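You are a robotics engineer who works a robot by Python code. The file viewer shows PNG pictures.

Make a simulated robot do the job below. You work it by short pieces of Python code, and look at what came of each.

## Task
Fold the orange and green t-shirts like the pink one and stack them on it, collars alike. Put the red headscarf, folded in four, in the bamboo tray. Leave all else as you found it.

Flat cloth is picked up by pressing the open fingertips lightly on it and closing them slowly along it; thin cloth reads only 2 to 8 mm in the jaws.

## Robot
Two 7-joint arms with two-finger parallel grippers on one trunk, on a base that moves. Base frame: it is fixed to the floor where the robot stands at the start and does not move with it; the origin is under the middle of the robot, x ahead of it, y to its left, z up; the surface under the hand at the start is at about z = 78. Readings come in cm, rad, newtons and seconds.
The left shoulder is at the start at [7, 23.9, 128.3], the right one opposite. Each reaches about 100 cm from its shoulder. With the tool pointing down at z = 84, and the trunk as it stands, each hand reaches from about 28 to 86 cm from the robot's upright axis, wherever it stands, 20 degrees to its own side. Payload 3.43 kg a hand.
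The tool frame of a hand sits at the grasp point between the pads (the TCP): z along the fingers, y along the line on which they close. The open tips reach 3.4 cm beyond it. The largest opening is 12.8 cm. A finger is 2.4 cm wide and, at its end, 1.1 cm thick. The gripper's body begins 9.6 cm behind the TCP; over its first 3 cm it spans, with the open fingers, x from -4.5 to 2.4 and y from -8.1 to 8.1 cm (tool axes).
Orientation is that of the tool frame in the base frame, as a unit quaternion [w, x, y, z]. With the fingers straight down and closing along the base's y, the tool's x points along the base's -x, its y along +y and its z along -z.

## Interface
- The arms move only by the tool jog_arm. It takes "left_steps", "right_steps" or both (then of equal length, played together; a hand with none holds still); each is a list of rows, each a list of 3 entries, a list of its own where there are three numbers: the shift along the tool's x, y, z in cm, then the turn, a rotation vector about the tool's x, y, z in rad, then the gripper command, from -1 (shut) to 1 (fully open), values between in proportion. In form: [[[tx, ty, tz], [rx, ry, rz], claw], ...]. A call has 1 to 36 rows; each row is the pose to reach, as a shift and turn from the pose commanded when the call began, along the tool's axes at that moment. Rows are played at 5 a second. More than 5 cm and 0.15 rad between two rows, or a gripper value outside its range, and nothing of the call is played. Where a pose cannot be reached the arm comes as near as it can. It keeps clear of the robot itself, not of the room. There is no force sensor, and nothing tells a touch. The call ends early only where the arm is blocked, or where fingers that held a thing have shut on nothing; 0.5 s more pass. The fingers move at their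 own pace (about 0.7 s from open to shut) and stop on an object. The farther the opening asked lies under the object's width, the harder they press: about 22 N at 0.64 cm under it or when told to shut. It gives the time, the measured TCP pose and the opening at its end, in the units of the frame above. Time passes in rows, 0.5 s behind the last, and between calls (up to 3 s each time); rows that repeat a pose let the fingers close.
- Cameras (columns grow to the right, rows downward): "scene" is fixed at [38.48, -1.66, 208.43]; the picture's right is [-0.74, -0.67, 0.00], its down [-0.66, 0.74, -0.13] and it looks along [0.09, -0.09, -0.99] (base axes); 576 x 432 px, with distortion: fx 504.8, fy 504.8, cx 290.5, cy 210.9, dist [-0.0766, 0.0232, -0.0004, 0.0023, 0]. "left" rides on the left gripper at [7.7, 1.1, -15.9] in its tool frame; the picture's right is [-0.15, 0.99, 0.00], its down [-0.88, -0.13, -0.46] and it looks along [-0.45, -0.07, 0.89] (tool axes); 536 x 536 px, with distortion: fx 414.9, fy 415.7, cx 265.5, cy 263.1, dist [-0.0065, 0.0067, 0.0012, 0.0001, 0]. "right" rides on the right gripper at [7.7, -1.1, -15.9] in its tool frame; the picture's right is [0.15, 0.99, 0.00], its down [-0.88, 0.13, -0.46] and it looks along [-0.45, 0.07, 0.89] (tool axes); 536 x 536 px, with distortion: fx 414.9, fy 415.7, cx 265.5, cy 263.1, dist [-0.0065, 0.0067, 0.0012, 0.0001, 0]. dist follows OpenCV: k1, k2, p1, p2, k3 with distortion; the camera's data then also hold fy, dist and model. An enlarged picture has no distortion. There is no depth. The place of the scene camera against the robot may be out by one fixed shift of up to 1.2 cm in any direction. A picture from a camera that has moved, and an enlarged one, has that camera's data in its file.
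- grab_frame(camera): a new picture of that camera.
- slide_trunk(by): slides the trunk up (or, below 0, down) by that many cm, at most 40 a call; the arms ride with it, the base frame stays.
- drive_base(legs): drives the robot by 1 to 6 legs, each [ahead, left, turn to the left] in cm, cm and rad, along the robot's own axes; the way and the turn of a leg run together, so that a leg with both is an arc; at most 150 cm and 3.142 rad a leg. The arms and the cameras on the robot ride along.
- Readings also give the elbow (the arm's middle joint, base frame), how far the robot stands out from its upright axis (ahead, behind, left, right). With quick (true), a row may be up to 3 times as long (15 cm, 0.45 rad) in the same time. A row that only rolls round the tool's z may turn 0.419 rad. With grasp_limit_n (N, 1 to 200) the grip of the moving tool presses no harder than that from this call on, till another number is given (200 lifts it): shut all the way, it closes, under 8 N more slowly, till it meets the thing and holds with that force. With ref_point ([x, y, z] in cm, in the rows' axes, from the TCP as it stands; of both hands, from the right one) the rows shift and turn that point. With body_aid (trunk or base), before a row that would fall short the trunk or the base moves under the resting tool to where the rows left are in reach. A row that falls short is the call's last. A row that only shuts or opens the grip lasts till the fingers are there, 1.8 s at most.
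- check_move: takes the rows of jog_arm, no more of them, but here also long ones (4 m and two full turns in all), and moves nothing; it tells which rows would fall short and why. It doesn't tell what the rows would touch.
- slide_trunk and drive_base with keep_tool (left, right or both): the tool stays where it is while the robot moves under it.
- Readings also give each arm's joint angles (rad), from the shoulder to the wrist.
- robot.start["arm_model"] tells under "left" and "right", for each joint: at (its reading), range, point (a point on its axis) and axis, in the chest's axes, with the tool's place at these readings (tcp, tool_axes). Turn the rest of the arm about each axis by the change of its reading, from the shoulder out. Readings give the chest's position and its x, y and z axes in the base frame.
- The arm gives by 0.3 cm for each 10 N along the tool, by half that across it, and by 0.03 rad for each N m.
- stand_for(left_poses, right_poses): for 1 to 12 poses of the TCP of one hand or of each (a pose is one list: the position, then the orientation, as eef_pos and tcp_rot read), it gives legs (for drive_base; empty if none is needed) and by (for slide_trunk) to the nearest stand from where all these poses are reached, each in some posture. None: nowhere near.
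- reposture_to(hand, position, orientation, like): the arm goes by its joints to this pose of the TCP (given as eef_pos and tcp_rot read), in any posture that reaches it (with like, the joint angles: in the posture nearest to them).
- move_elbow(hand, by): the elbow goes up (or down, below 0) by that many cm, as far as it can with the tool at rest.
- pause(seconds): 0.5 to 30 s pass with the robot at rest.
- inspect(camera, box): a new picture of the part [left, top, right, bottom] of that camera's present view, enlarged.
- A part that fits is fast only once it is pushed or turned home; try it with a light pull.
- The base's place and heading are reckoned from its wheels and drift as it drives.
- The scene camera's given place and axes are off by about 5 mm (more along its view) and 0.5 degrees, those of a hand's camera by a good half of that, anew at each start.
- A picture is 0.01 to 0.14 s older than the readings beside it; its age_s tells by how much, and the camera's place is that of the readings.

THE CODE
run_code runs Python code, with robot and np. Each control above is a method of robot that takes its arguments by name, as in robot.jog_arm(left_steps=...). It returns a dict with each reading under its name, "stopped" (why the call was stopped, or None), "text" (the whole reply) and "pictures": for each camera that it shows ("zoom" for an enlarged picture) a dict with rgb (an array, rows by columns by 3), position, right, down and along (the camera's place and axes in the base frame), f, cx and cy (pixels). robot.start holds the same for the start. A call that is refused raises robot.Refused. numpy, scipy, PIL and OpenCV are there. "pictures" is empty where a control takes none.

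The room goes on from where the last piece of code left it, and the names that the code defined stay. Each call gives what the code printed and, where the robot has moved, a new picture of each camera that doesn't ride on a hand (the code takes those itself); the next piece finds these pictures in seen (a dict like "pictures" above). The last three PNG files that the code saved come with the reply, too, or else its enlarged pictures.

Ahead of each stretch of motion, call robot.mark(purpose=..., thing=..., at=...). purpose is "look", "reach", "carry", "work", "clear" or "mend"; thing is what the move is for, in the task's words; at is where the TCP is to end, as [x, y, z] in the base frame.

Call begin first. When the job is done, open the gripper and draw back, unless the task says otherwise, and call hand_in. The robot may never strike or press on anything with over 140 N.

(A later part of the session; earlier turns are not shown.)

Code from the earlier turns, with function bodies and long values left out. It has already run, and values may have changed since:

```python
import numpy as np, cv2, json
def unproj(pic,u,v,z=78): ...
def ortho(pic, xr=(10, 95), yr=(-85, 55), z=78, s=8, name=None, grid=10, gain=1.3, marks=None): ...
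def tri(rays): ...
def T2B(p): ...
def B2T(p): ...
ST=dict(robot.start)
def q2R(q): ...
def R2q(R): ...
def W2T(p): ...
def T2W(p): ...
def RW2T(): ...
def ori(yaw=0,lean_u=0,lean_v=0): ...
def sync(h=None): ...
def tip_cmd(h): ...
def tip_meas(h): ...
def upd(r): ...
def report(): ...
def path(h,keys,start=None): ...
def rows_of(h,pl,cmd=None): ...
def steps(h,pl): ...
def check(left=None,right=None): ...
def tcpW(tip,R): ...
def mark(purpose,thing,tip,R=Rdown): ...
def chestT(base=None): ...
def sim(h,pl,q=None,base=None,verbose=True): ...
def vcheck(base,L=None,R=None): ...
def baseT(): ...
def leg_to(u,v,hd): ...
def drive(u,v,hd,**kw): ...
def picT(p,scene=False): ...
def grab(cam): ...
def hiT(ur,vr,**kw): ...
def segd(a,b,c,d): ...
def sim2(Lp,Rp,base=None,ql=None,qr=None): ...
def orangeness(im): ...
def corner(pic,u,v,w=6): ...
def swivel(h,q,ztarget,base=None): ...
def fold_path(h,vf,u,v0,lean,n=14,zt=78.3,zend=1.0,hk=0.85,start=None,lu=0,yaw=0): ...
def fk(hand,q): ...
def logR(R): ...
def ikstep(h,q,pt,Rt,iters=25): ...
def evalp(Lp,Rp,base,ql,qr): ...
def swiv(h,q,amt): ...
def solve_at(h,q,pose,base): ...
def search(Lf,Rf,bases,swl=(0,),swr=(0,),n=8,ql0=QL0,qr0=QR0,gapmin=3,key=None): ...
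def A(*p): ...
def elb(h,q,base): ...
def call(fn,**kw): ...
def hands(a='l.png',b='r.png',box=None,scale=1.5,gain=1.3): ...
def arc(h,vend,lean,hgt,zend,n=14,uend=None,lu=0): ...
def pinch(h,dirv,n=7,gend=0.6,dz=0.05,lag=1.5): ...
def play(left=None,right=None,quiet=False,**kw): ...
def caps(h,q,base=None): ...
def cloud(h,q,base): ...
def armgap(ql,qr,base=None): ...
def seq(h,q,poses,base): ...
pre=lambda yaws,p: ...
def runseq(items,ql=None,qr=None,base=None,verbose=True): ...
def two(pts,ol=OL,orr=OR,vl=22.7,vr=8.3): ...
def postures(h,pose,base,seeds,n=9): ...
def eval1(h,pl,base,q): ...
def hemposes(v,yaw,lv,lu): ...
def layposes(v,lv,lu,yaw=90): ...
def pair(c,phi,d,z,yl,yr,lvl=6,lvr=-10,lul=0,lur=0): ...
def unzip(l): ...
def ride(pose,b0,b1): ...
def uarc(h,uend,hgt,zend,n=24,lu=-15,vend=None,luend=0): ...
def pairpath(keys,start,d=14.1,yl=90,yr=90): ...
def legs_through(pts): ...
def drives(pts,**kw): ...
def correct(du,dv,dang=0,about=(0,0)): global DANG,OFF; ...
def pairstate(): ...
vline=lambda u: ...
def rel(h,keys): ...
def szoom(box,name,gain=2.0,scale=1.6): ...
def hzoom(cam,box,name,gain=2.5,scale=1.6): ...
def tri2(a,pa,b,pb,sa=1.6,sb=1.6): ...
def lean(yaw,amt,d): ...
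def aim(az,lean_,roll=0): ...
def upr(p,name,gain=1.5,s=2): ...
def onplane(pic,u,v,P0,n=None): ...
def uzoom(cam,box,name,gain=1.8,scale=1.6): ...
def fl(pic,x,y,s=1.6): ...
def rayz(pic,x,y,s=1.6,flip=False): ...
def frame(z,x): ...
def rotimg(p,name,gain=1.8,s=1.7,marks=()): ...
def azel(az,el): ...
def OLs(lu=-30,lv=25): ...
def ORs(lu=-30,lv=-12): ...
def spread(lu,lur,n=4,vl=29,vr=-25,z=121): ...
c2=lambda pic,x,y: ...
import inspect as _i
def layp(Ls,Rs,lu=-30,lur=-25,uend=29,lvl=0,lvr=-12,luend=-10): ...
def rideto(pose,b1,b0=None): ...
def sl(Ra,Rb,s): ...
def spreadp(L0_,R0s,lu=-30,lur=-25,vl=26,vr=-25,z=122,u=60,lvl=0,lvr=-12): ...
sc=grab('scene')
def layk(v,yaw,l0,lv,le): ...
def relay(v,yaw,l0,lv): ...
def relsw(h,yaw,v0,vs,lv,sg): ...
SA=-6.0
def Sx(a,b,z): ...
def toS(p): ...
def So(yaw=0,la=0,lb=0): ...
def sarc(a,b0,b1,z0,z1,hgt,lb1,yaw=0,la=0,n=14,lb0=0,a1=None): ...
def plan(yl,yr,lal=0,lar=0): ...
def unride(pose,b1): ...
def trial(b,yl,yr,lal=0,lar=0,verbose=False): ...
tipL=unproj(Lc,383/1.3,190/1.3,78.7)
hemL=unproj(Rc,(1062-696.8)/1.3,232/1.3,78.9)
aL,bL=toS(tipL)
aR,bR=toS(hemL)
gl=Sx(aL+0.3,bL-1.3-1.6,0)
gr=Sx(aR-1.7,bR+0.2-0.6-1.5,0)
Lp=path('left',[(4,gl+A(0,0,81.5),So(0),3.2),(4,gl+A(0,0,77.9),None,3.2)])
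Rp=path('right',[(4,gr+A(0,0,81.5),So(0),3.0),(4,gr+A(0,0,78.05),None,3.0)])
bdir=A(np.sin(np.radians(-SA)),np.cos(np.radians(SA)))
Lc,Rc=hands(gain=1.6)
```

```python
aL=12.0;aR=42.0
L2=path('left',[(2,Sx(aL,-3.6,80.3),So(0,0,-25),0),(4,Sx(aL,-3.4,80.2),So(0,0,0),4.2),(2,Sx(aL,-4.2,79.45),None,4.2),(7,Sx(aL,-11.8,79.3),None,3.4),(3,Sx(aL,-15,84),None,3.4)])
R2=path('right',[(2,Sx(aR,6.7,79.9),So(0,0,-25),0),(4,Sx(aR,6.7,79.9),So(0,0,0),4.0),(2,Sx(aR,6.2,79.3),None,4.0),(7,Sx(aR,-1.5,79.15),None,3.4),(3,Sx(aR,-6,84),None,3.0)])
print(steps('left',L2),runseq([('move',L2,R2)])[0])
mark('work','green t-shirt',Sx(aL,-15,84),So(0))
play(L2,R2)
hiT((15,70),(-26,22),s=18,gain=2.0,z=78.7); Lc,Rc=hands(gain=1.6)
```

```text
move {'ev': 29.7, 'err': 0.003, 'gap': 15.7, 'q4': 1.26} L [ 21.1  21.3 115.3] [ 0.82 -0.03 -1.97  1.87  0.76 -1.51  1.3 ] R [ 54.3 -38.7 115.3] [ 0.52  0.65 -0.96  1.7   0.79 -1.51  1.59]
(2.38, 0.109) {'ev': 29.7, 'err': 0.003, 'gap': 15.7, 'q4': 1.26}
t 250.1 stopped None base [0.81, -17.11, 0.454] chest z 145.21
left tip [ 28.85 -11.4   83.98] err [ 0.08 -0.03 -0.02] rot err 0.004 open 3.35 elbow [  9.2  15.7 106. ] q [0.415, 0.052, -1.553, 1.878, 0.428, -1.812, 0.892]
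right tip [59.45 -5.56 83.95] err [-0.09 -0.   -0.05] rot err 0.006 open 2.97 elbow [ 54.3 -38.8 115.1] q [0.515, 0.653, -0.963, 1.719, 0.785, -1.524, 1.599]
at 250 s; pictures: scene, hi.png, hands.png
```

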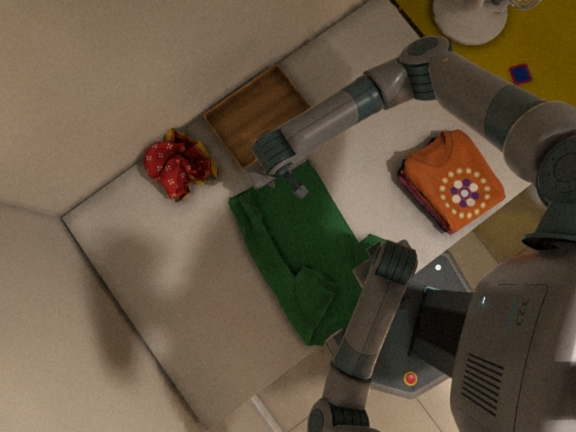

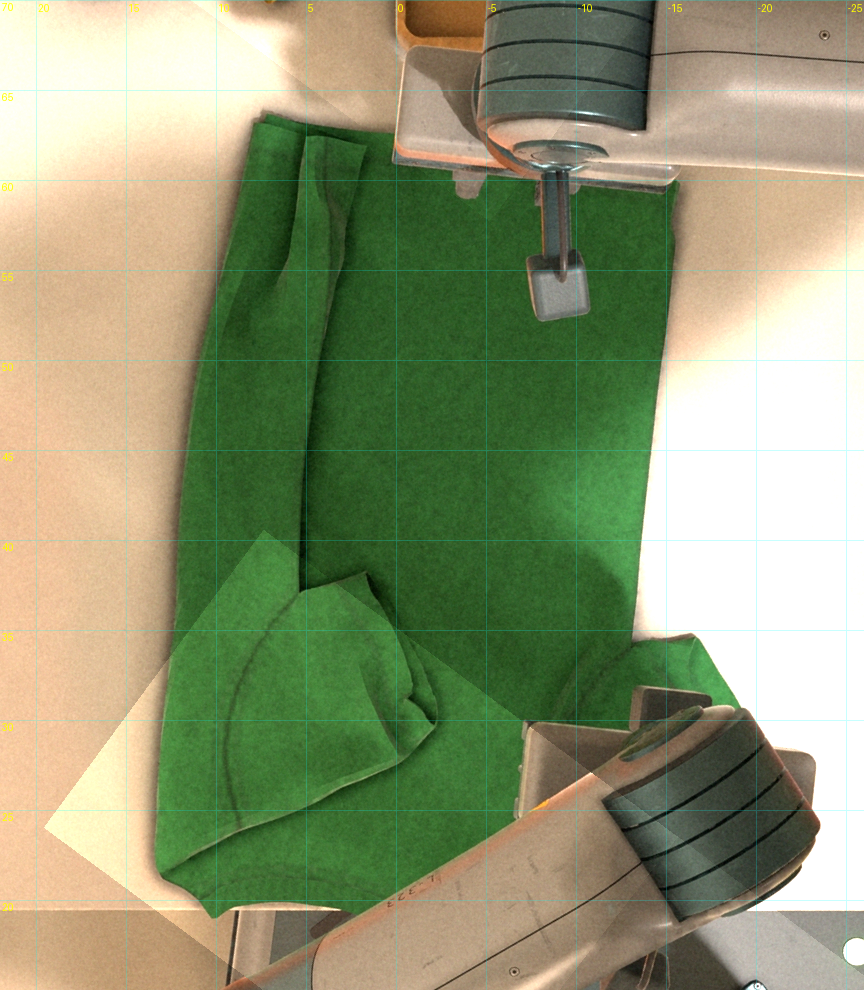

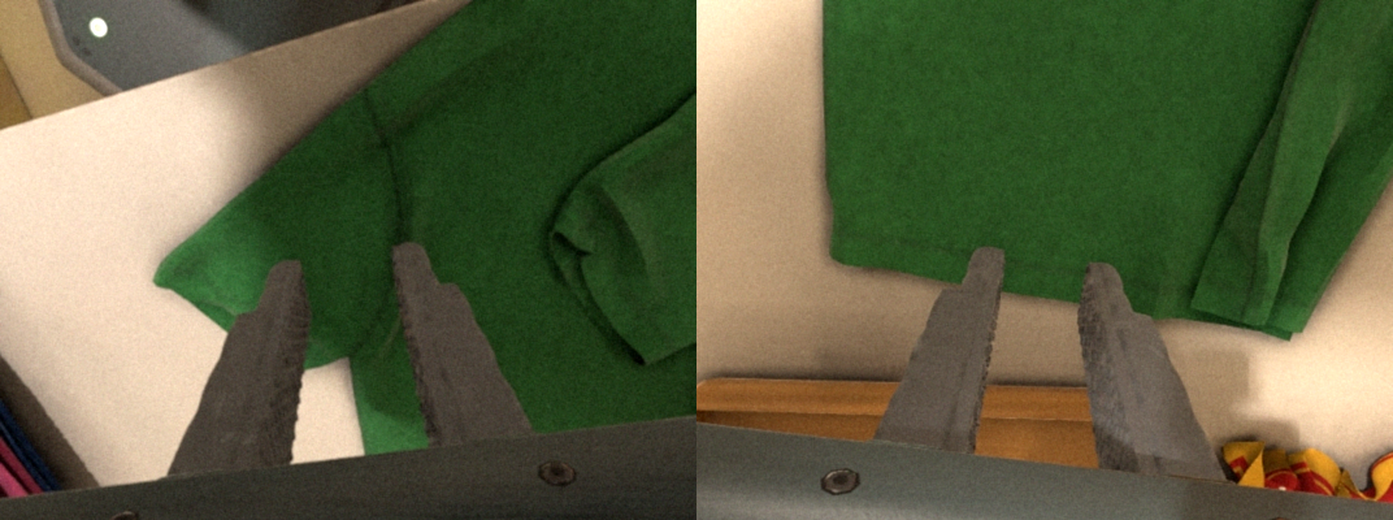

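```python
ZL=hzoom('left',[90,90,330,330],'a.png',gain=2.2)
ZR=hzoom('right',[60,100,260,260],'b.png',gain=2.2)
for z in (78.4,79,79.6):
    t=unproj(Lc,153/1.3,279/1.3,z); h_=unproj(Rc,(832-696.8)/1.3,258/1.3,z); print(z,t,toS(t),h_,toS(h_),toS(unproj(Lc,352/1.3,357/1.3,z)),toS(unproj(Lc,367/1.3,92/1.3,z)))
print(toS(A(27.6,-21.1)),toS(A(60.1,-15.5)),toS(A(34.2,-12.9)))
```

```text
78.4 [ 27.99 -20.87  78.4 ] [ 12.22 -24.52] [ 60.18 -15.72  78.4 ] [ 43.69 -16.04] [ 17.95 -15.47] [  5.48 -13.08]
79 [ 27.83 -20.59  79.  ] [ 12.03 -24.27] [ 59.97 -15.49  79.  ] [ 43.47 -15.83] [ 17.63 -15.43] [  5.46 -13.1 ]
79.6 [ 27.67 -20.32  79.6 ] [ 11.85 -24.01] [ 59.77 -15.25  79.6 ] [ 43.24 -15.62] [ 17.3 -15.4] [  5.43 -13.12]
[ 11.86 -24.8 ] [ 43.59 -15.83] [ 17.56 -15.95]
at 250 s; pictures: a.png, b.png
```

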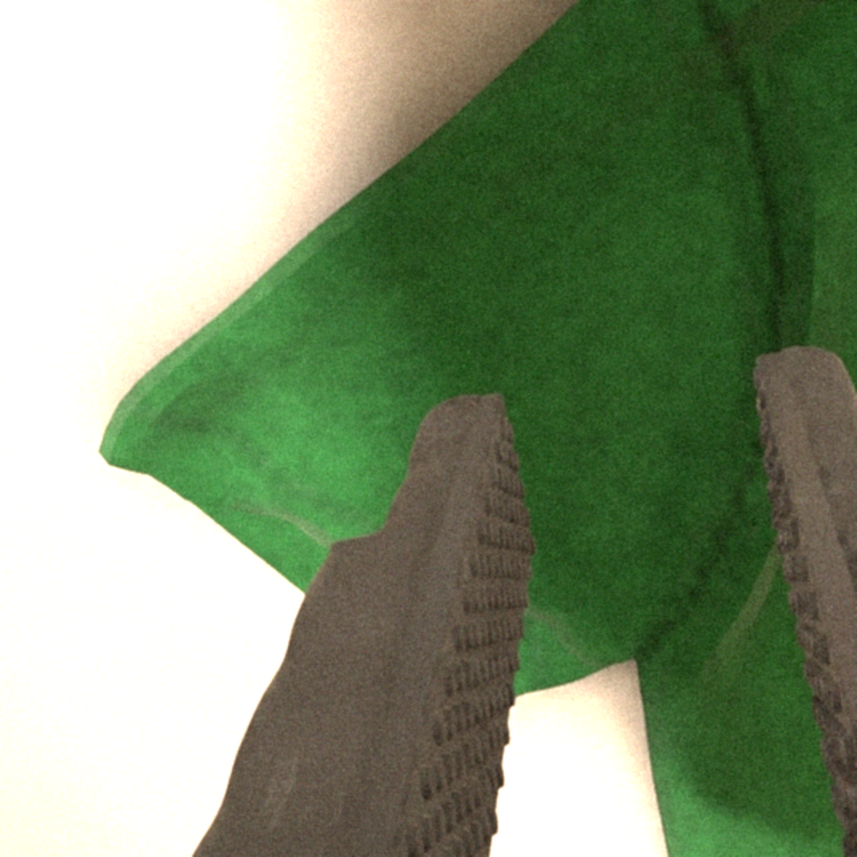

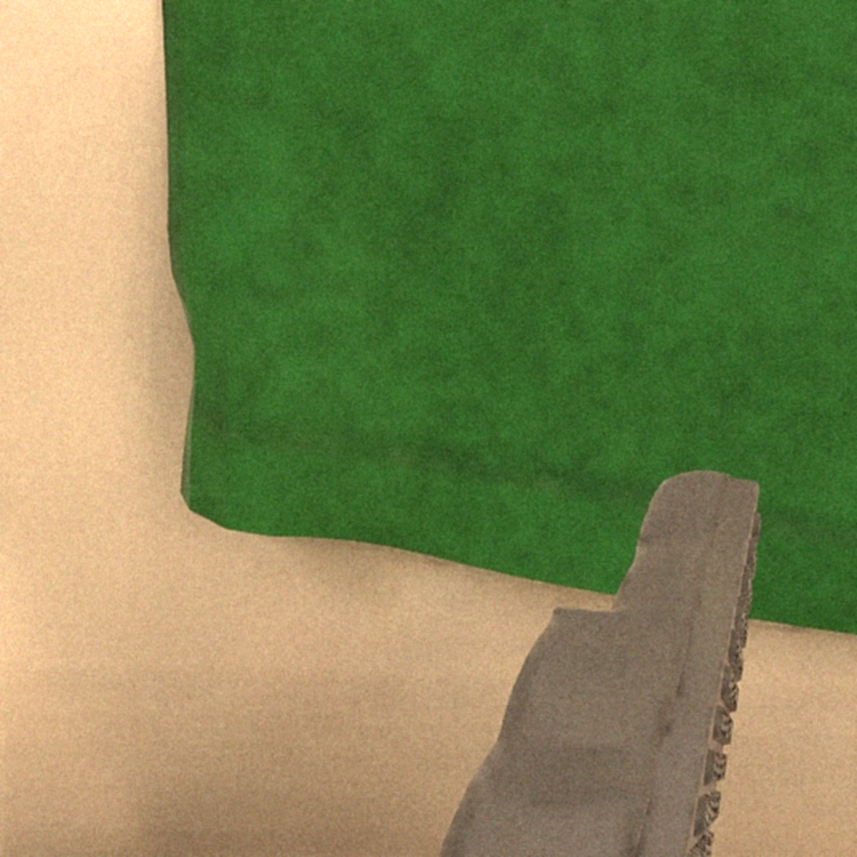

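```python
Lp=path('left',[(4,Sx(11.9,-21.3,82),So(0),3.4),(4,Sx(11.9,-21.3,77.9),None,3.4)])
Rp=path('right',[(4,Sx(41.9,-13.75,82),So(0),3.0),(4,Sx(41.9,-13.75,78.03),None,3.0)])
L3=sarc(11.9,-19.8,1.2,77.95,80.6,8.3,25,n=15);R3=sarc(41.9,-12.4,-6.8,78.1,79.8,3.0,25,n=15)
check(Lp+L3,Rp+R3); print(runseq([('move',Lp,Rp),('move',L3,R3)])[0])
mark('reach','green t-shirt',Sx(11.9,-21.3,77.9),So(0))
play(Lp,Rp); Lc,Rc=hands(gain=1.6)
```

```text
every row is in reach {'left': (2.62, 0.036), 'right': (2.87, 0.036)}
move {'ev': 15.4, 'err': 0.003, 'gap': 16.0, 'q4': 1.64} L [ 10.9  11.6 106. ] [ 0.41 -0.05 -1.71  1.64  0.41 -1.63  0.98] R [ 52.1 -44.8 115.2] [ 0.37  0.75 -0.96  1.69  0.75 -1.33  1.54]
move {'ev': 31.6, 'err': 0.003, 'gap': 14.8, 'q4': 1.25} L [  2.1  31.4 111.7] [ 0.56  0.44 -1.33  1.71  1.06 -1.28  0.35] R [ 53.7 -26.5 114.5] [ 0.67  0.4  -1.13  1.25  0.78 -1.77  1.53]
{'ev': 31.6, 'err': 0.003, 'gap': 14.8, 'q4': 1.25}
t 252.3 stopped None base [0.81, -17.11, 0.454] chest z 145.18
left tip [ 28.07 -17.7   78.2 ] err [ 0.06 -0.08  0.3 ] rot err 0.003 open 3.32 elbow [  8.7  10.2 104.8] q [0.328, -0.044, -1.627, 1.66, 0.33, -1.676, 0.899]
right tip [ 58.59 -13.23  78.22] err [-0.05  0.02  0.19] rot err 0.004 open 2.94 elbow [ 52.3 -44.9 115.3] q [0.377, 0.759, -0.972, 1.709, 0.75, -1.344, 1.557]
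at 252 s; pictures: scene, hands.png
```

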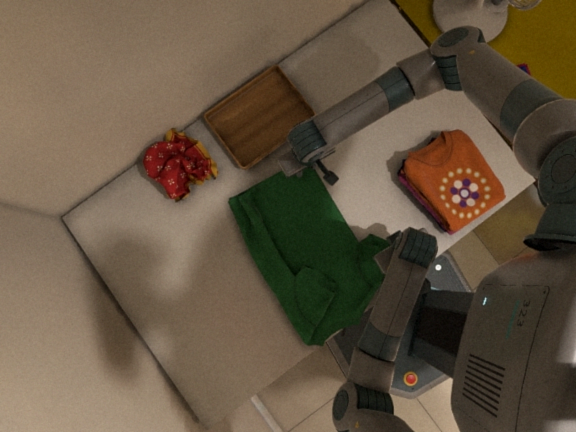

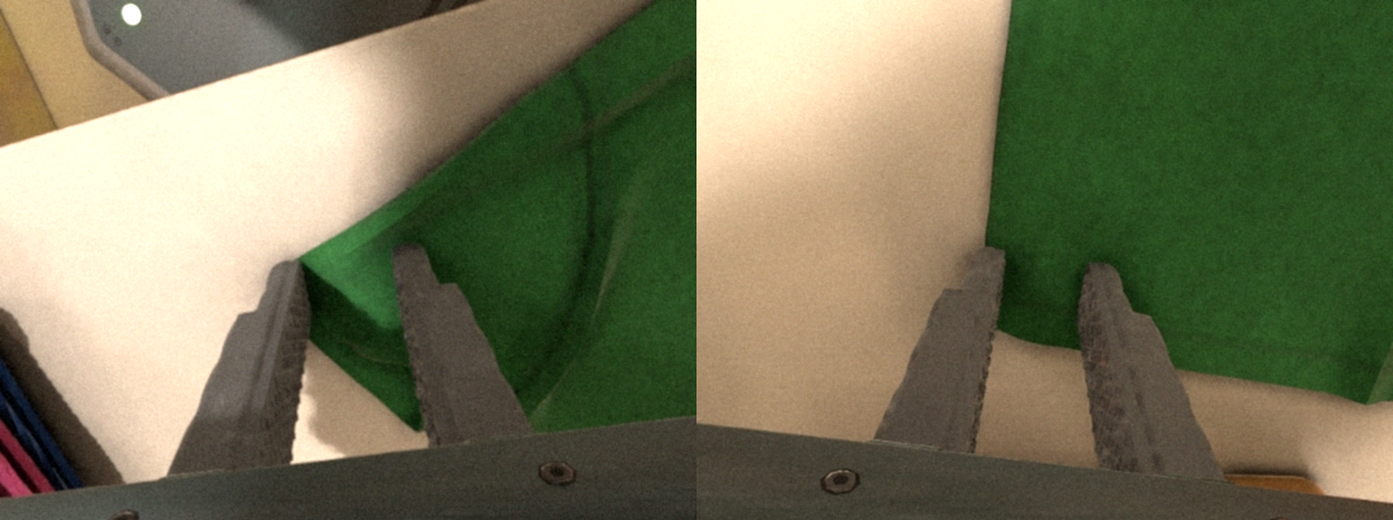

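```python
mark('work','green t-shirt',Sx(11.9,2.2,80.8),So(0,0,25))
play(pinch('left',bdir,n=6),pinch('right',bdir,n=6))
ok=[k for k in ST if k.startswith('left') and ('open' in k or 'grip' in k)][0]; okr=ok.replace('left','right'); print(ok)
if 0.15<ST[ok]<1.0 and 0.15<ST[okr]<1.0:
    pL,pR=toS(tip_cmd('left')[0]),toS(tip_cmd('right')[0]); print(pL,pR)
    L1=sarc(pL[0],pL[1],2.2,77.95,80.8,8.3,25,n=15);R1=sarc(pR[0],pR[1],-6.9,78.1,79.8,3.0,25,n=15)
    play(L1,R1)
hiT((15,70),(-20,22),s=18,gain=2.0,z=78.9); Lc,Rc=hands(gain=1.6)
```

```text
t 259.3 stopped None base [0.81, -17.11, 0.454] chest z 145.2
left tip [ 28.23 -16.43  78.21] err [ 0.08 -0.2   0.26] rot err 0.005 open 0.81 elbow [  8.8  11.6 105. ] q [0.351, -0.017, -1.627, 1.679, 0.351, -1.663, 0.897]
right tip [ 58.7  -12.05  78.23] err [-0.06  0.02  0.15] rot err 0.003 open 0.3 elbow [ 52.4 -43.9 114.9] q [0.389, 0.735, -0.974, 1.693, 0.744, -1.354, 1.559]
left_opening
[ 11.9 -19.9] [ 41.9  -12.55]
t 263.0 stopped None base [0.81, -17.11, 0.454] chest z 145.22
left tip [30.45  5.78 80.76] err [-0.01  0.04 -0.04] rot err 0.005 open 0.27 elbow [  0.6  30.1 110.3] q [0.478, 0.443, -1.21, 1.73, 1.014, -1.361, 0.297]
right tip [59.22 -6.38 79.77] err [-0.12  0.07 -0.03] rot err 0.005 open 0.27 elbow [ 53.5 -27.2 113.9] q [0.651, 0.405, -1.105, 1.29, 0.757, -1.787, 1.541]
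at 263 s; pictures: scene, hi.png, hands.png
```

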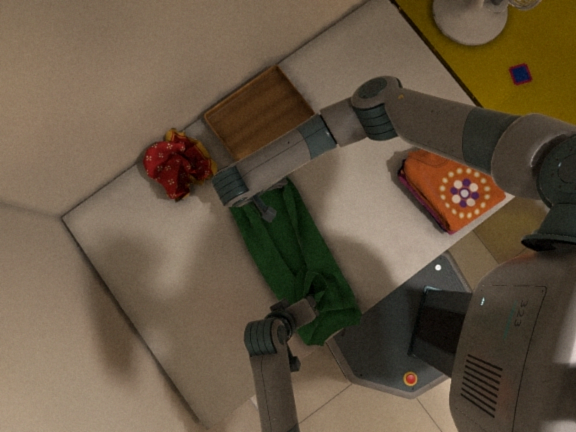

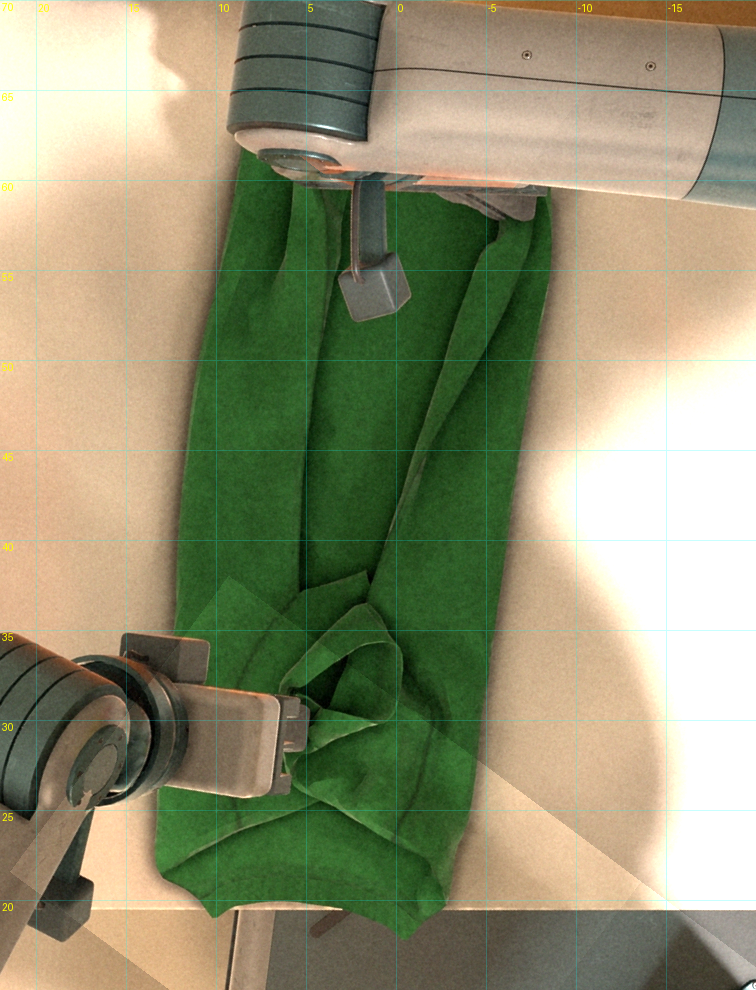

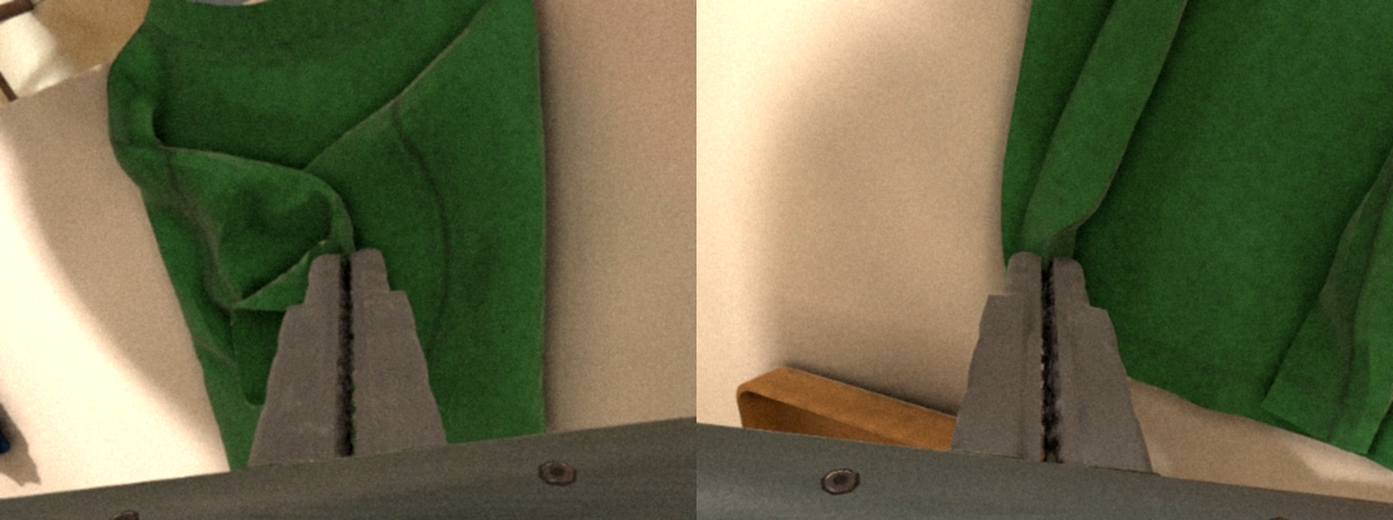

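```python
hiT((17,42),(-9,14),s=40,gain=3.2,tile=70,z=80,name='a.png')
ZL=hzoom('left',[60,20,380,380],'b.png',gain=2.6)
```

```text
at 263 s; pictures: a.png, b.png
```

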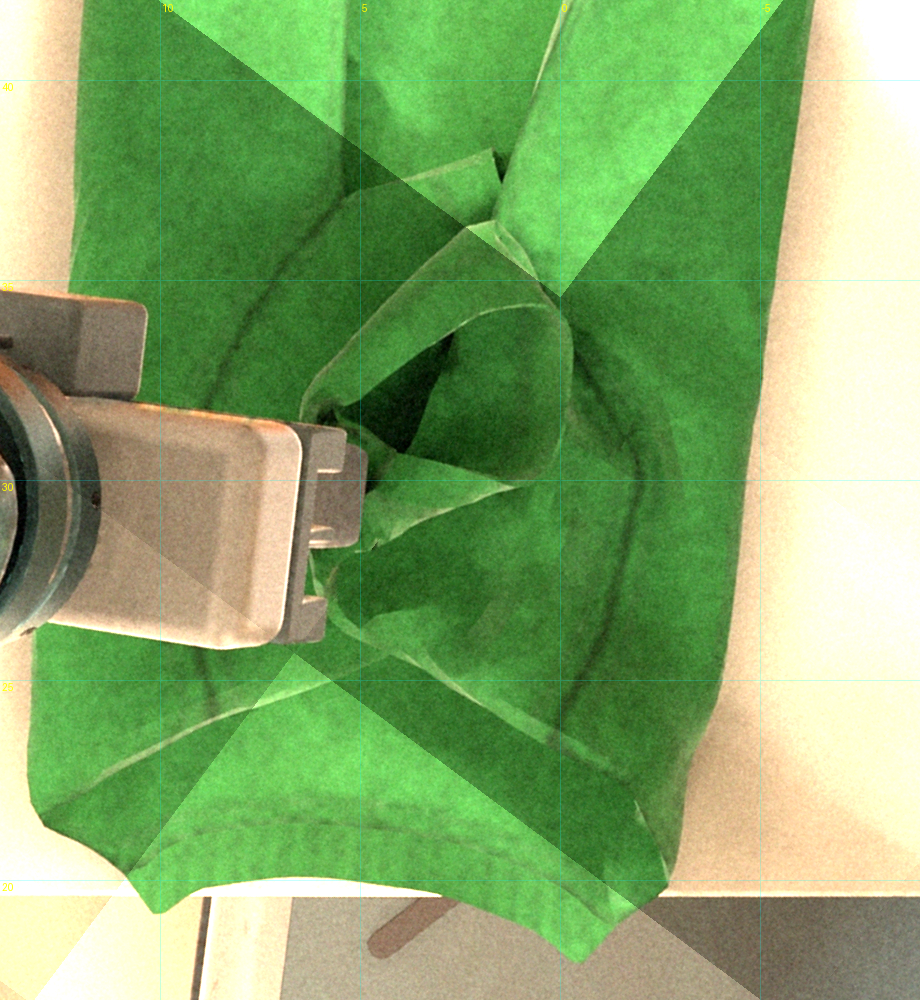

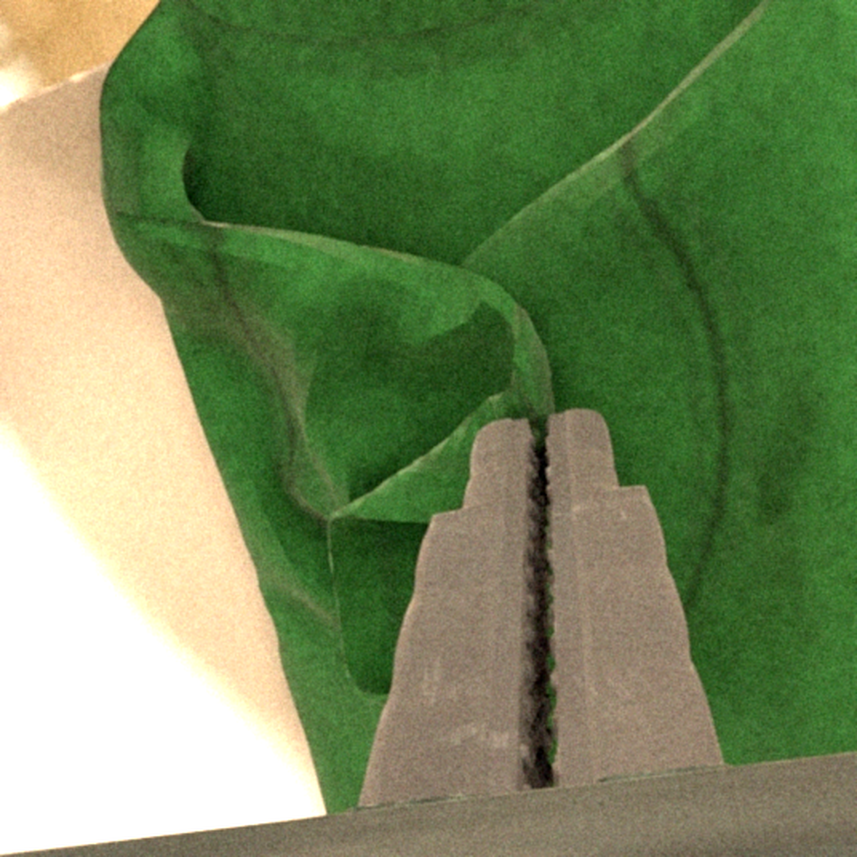

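```python
aL=11.9;aR=41.9
L2=path('left',[(4,Sx(aL,2.4,81.0),So(0,0,5),3.0),(3,Sx(aL+0.3,1.0,85),So(0,0,0),3.0),(3,Sx(aL+0.9,-6.2,83.5),None,1.5),(2,Sx(aL+1.1,-6.4,80.1),None,1.5),(9,Sx(aL+1.1,7.6,79.95),None,1.5),(3,Sx(aL+1.1,11,86),None,2.0)])
R2=path('right',[(4,Sx(aR,-7.3,79.9),So(0,0,0),4.0),(2,Sx(aR,-7.0,79.3),None,4.0),(7,Sx(aR,-1.0,79.2),None,2.5),(4,Sx(aR-1,-1,86),None,2.5),(7,Sx(aR-1,-8,92),None,2.5)])
print(steps('left',L2),runseq([('move',L2,R2)])[0])
mark('work','green t-shirt',Sx(aL+1.1,11,86),So(0))
play(L2,R2)
hiT((15,70),(-16,22),s=20,gain=2.2,z=79); Lc,Rc=hands(gain=1.6)
```

```text
move {'ev': 32.8, 'err': 0.003, 'gap': 12.6, 'q4': 1.38} L [  4.1  32.8 113.4] [ 0.63  0.44 -1.31  1.89  0.72 -1.63  0.53] R [ 55.8 -41.1 117.6] [ 0.54  0.73 -0.9   1.93  0.87 -1.68  1.68]
(3.3, 0.087) {'ev': 32.8, 'err': 0.003, 'gap': 12.6, 'q4': 1.38}
t 268.3 stopped None base [0.81, -17.11, 0.454] chest z 145.19
left tip [32.46 14.37 86.  ] err [-0.02 -0.01  0.  ] rot err 0.002 open 2.08 elbow [  3.9  33.  113.2] q [0.62, 0.45, -1.306, 1.918, 0.71, -1.641, 0.545]
right tip [58.18 -7.4  91.96] err [-0.06  0.03 -0.04] rot err 0.005 open 2.4 elbow [ 55.9 -41.3 117.5] q [0.536, 0.735, -0.906, 1.957, 0.86, -1.682, 1.693]
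at 268 s; pictures: scene, hi.png, hands.png
```

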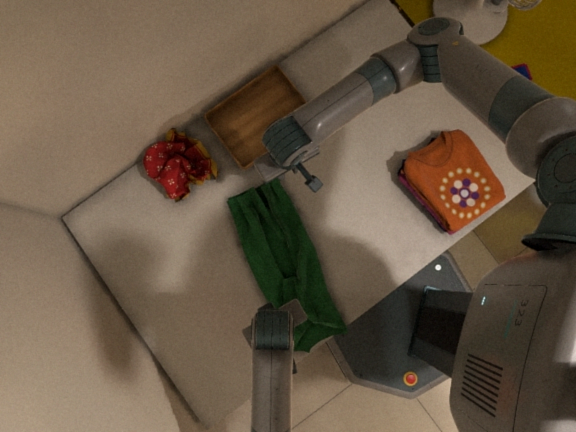

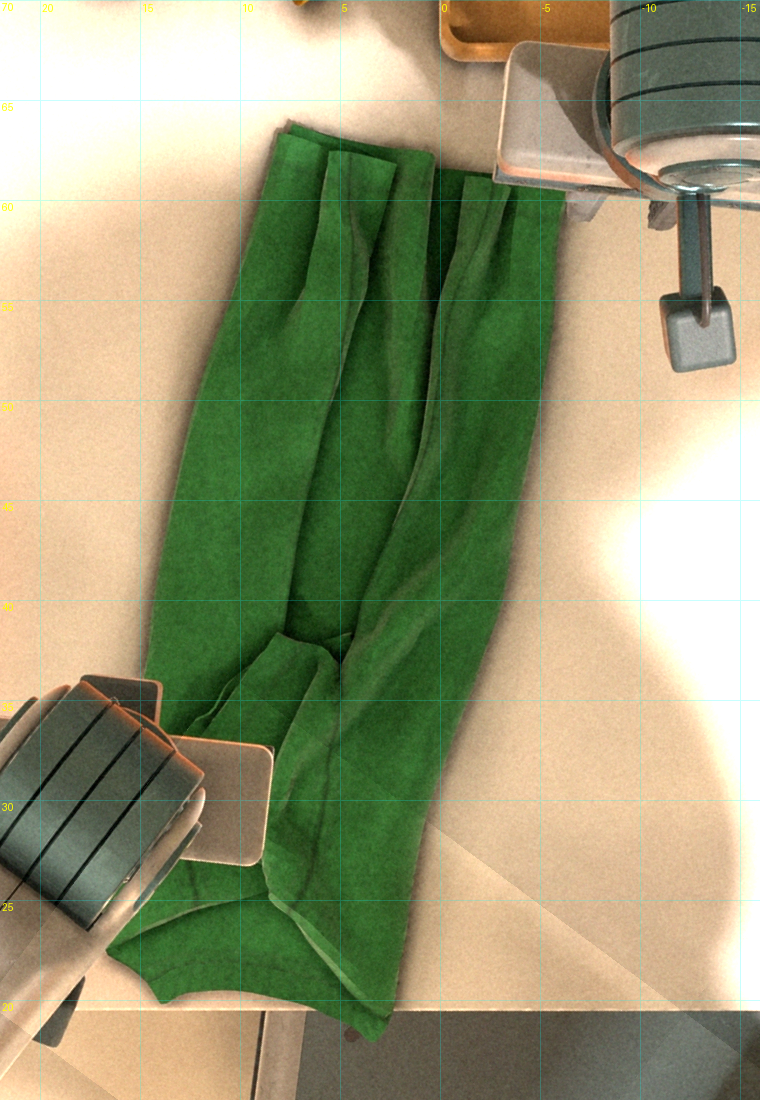

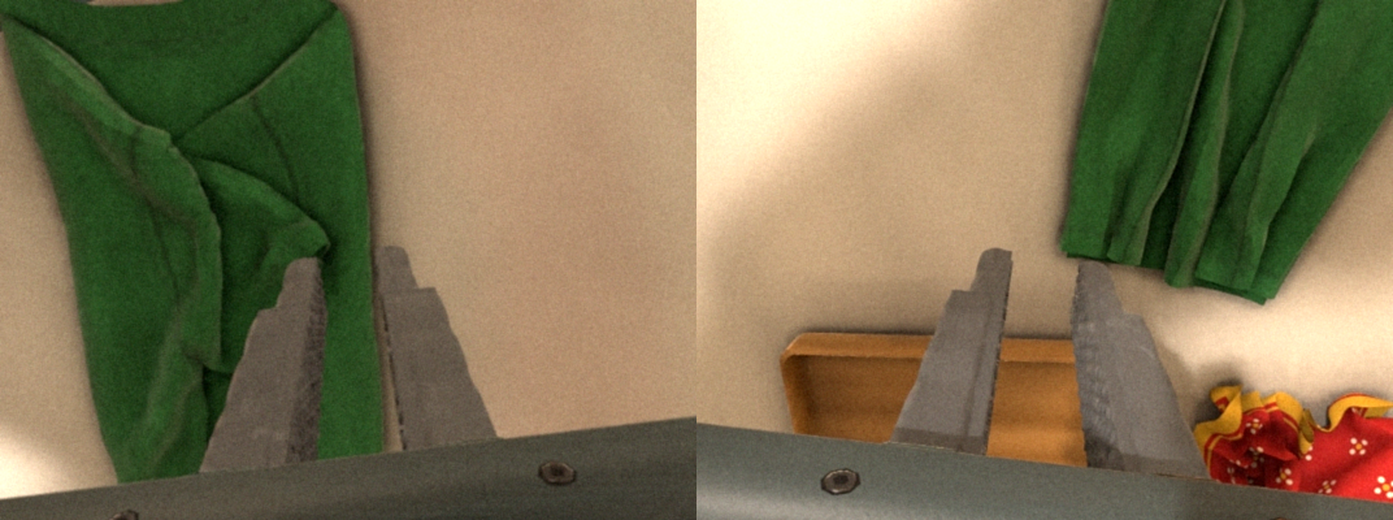

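```python
ZL=hzoom('left',[0,0,330,400],'c.png',gain=2.6)
ortho(ZL,(16,42),(-6,22),z=79.3,s=34,name='a.png',grid=5,gain=2.6)
hiT((40,66),(-9,17),s=36,gain=3.0,tile=70,z=79,name='b.png')
```

```text
at 268 s; pictures: c.png, a.png, b.png
```

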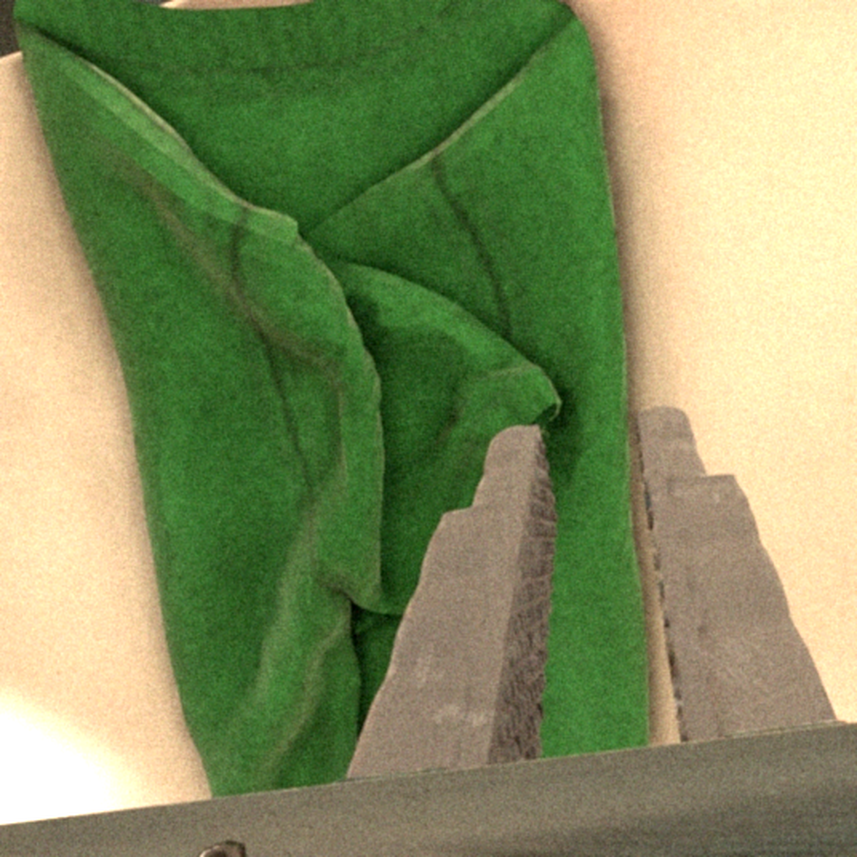

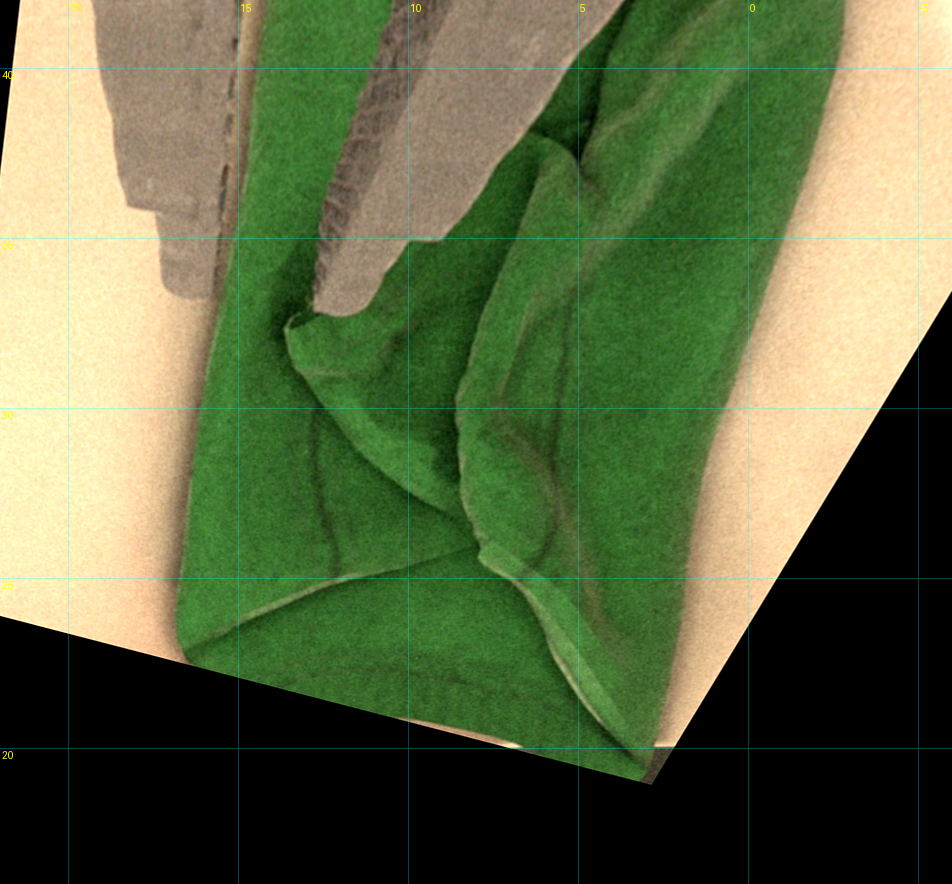

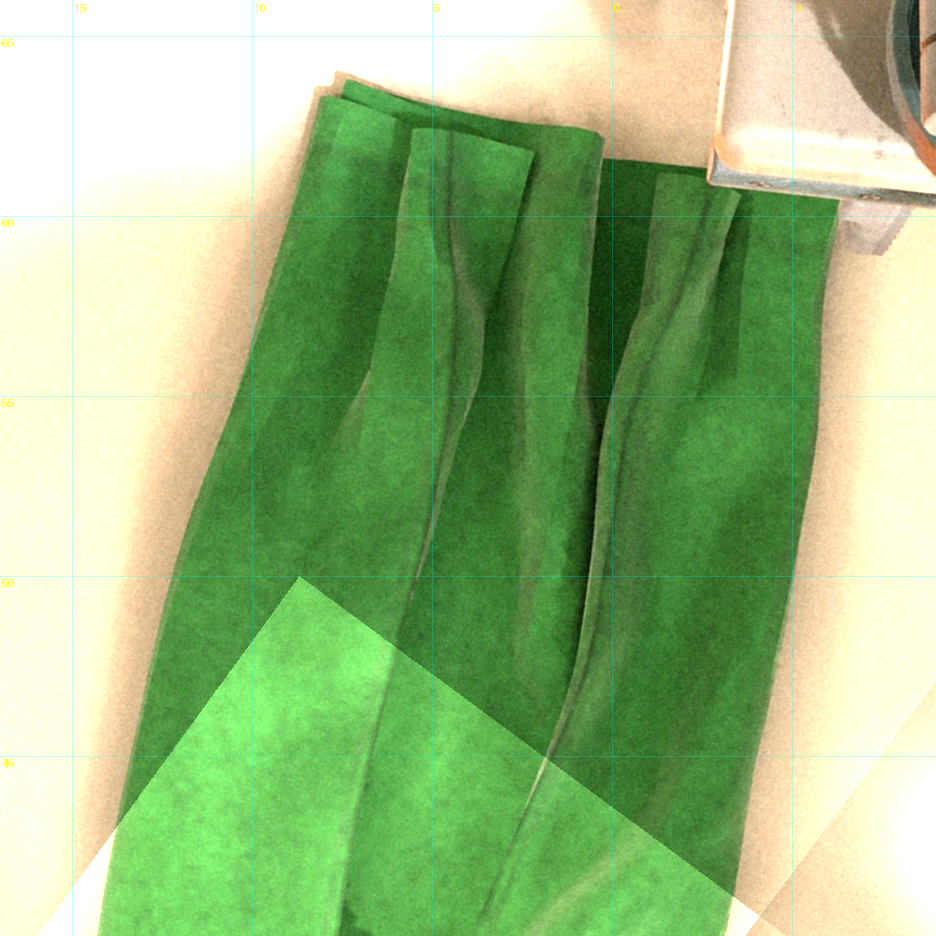

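```python
ZL0=ZL
SO=A(18.9,8.55,0); SA=-10.5; bdir=A(np.sin(np.radians(-SA)),np.cos(np.radians(SA)))
for z in (79.3,80,81): print(toS(unproj(ZL0,558/1.6,405/1.6,z)))
Lp=path('left',[(4,Sx(12.0,6.3,83.0),So(0),4.4)])
mark('mend','green t-shirt',Sx(12,6.3,83),So(0))
play(Lp); ZL=hzoom('left',[100,60,400,360],'a.png',gain=2.6)
ortho(ZL,(22,40),(2,20),z=79.8,s=44,name='b.png',grid=2,gain=2.6)
```

```text
[12.37  7.36]
[12.16  7.4 ]
[11.86  7.45]
t 269.6 stopped None base [0.81, -17.11, 0.454] chest z 145.19
left tip [31.88 12.51 82.91] err [ 0.03 -0.04 -0.09] rot err 0.007 open 4.35 elbow [  3.9  31.6 112.1] q [0.59, 0.424, -1.354, 1.868, 0.665, -1.59, 0.487]
right tip [58.15 -7.4  91.97] err [-0.09  0.03 -0.03] rot err 0.004 open 2.4 elbow [ 55.9 -41.3 117.5] q [0.538, 0.735, -0.906, 1.958, 0.86, -1.684, 1.693]
at 270 s; pictures: scene, a.png, b.png
```

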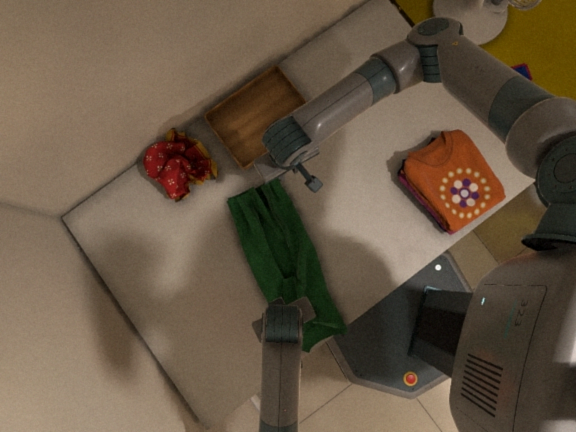

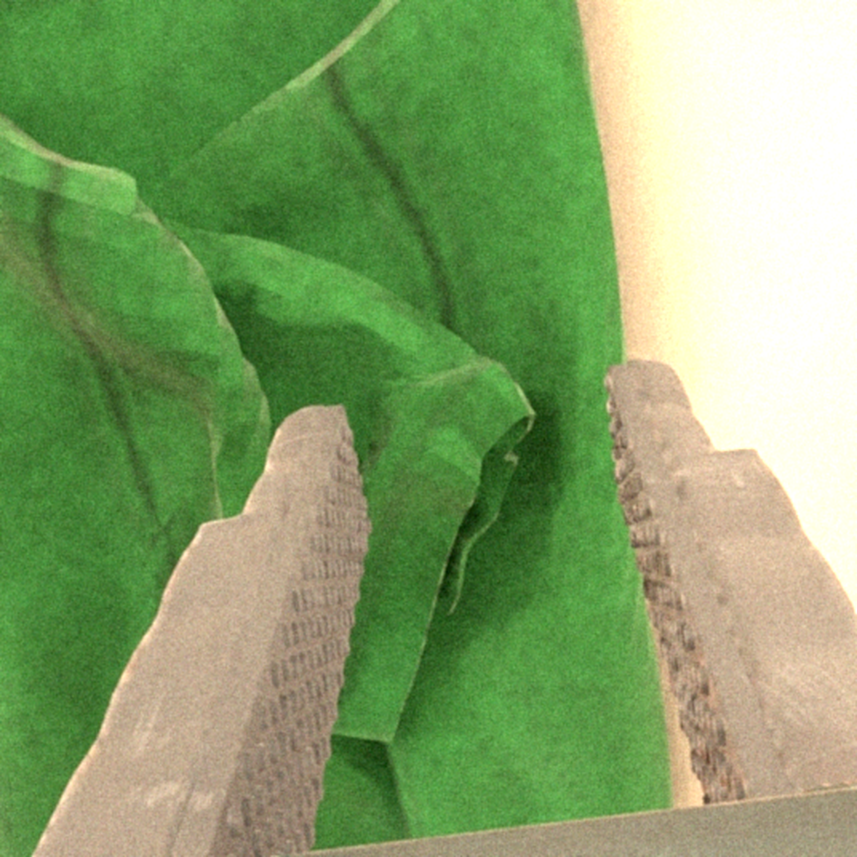

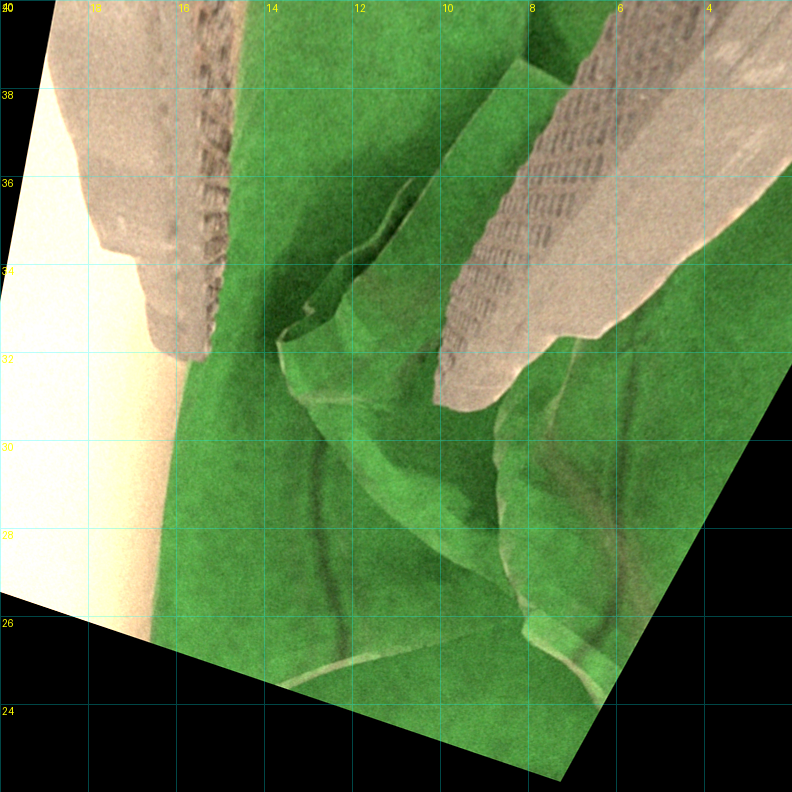

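```python
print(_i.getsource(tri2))
print('tip',tri2(rayz(ZL0,560,405),rayz(ZL,533,414)))
print('seam junction L',tri2(rayz(ZL0,437,155),rayz(ZL,331,65)))
print('crest',tri2(rayz(ZL0,297,222),rayz(ZL,135,180)))
print('seam R',tri2(rayz(ZL0,245,207),rayz(ZL,60,162)))
sc=grab('scene')
print('corner', tri2(rayz(ZL,388,741),(sc['position'],(A(38.35,8.25,79)-sc['position'])/np.linalg.norm(A(38.35,8.25,79)-sc['position']))))
```

```text
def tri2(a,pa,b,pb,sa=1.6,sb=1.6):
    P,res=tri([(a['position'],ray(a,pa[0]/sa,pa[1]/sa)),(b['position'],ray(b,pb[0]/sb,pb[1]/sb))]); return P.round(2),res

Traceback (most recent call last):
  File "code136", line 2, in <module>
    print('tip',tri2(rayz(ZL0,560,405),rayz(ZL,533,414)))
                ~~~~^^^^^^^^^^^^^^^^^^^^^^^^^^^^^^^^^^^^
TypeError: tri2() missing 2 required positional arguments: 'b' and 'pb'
at 270 s; pictures: none, as the robot has not moved
```

```python
print('tip',tri2(ZL0,(560,405),ZL,(533,414)))
print('seam junction L',tri2(ZL0,(437,155),ZL,(331,65)))
print('crest',tri2(ZL0,(297,222),ZL,(135,180)))
print('seam R',tri2(ZL0,(245,207),ZL,(60,162)))
sc=grab('scene'); d=A(38.35,8.25,79)-sc['position']
print('corner', tri([rayz(ZL,388,741),(sc['position'],d/np.linalg.norm(d))]))
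```

```text
tip (array([32.29, 13.65, 79.68]), [0.03, 0.03])
seam junction L (array([25.01, 12.11, 78.62]), [0.02, 0.02])
crest (array([25.54,  8.9 , 82.23]), [0.0, 0.0])
seam R (array([24.89,  8.41, 83.8 ]), [0.02, 0.02])
corner (array([38.37,  8.27, 80.2 ]), [0.05, 0.05])
at 270 s; pictures: none, as the robot has not moved
```

```python
Lp=path('left',[(4,Sx(12.3,5.8,79.15),None,4.0),(1,None,None,4.0),(6,Sx(12.3,5.9,79.15),None,0.6),(2,None,None,0),(1,None,None,0),(4,Sx(12.2,4.0,85),None,0)])
mark('mend','green t-shirt',Sx(12.2,4,85),So(0))
play(Lp); Lc,Rc=hands(gain=1.8)
```

```text
t 274.9 stopped None base [0.81, -17.11, 0.454] chest z 145.26
left tip [31.62 10.27 85.01] err [-0.01  0.01  0.01] rot err 0.006 open 0.3 elbow [  4.8  31.  111.9] q [0.593, 0.401, -1.365, 1.936, 0.656, -1.655, 0.541]
right tip [58.15 -7.41 91.96] err [-0.09  0.02 -0.04] rot err 0.004 open 2.4 elbow [ 55.9 -41.3 117.5] q [0.536, 0.733, -0.906, 1.957, 0.86, -1.682, 1.693]
at 275 s; pictures: scene, hands.png
```

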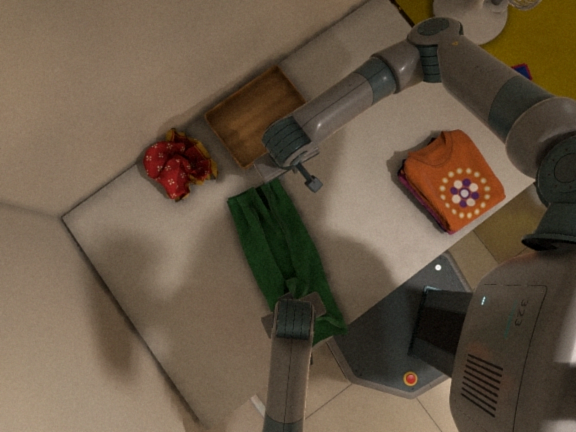

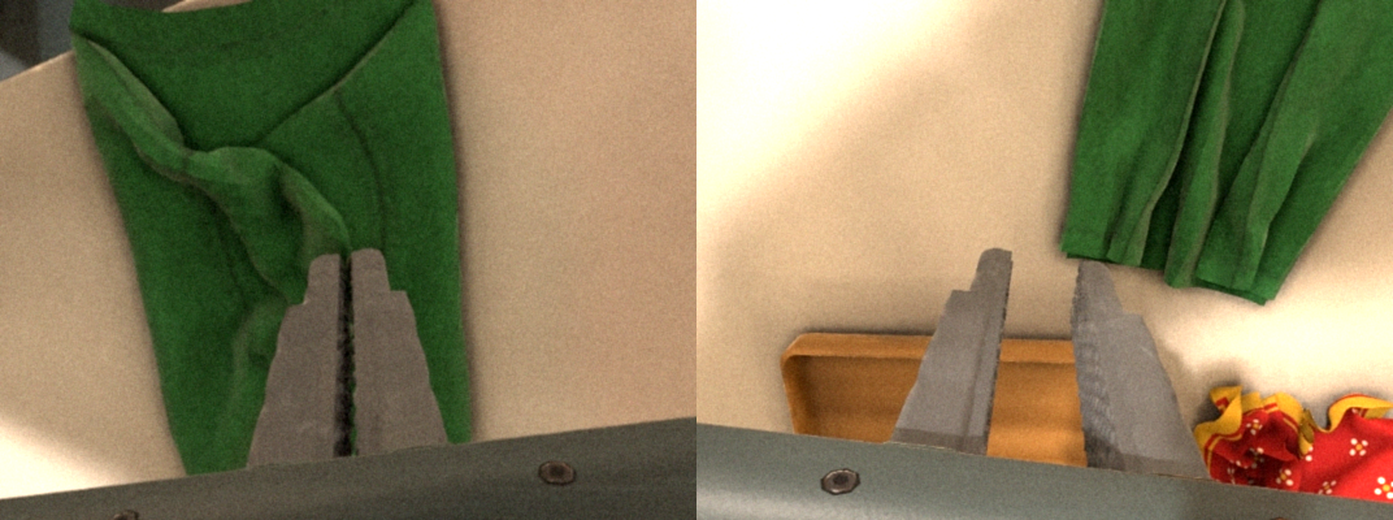

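```python
Lp=path('left',[(3,Sx(12.1,-1,90),None,0),(3,Sx(12,-8,92.3),None,0),(4,Sx(12,-16.5,89),None,0)])
print(runseq([('move',Lp,[tip_cmd('right')+(2.4,)])])[0])
play(Lp); Lc,Rc=hands(gain=1.8); hiT((15,70),(-16,22),s=20,gain=2.2,z=79)
```

```text
move {'ev': 30.5, 'err': 0.003, 'gap': 14.5, 'q4': 1.93} L [ 17.   22.1 112.6] [ 0.72  0.05 -1.77  2.02  0.71 -1.75  1.13] R [ 55.8 -41.2 117.7] [ 0.54  0.73 -0.9   1.93  0.87 -1.67  1.68]
{'ev': 30.5, 'err': 0.003, 'gap': 14.5, 'q4': 1.93}
t 277.8 stopped None base [0.81, -17.11, 0.454] chest z 145.22
left tip [27.71 -9.83 88.92] err [ 0.02  0.03 -0.08] rot err 0.006 open 0.3 elbow [ 16.9  21.9 112.1] q [0.702, 0.052, -1.77, 2.035, 0.686, -1.766, 1.129]
right tip [58.17 -7.38 91.96] err [-0.07  0.05 -0.04] rot err 0.004 open 2.4 elbow [ 55.9 -41.2 117.5] q [0.538, 0.733, -0.906, 1.957, 0.86, -1.684, 1.693]
at 278 s; pictures: scene, hands.png, hi.png
```

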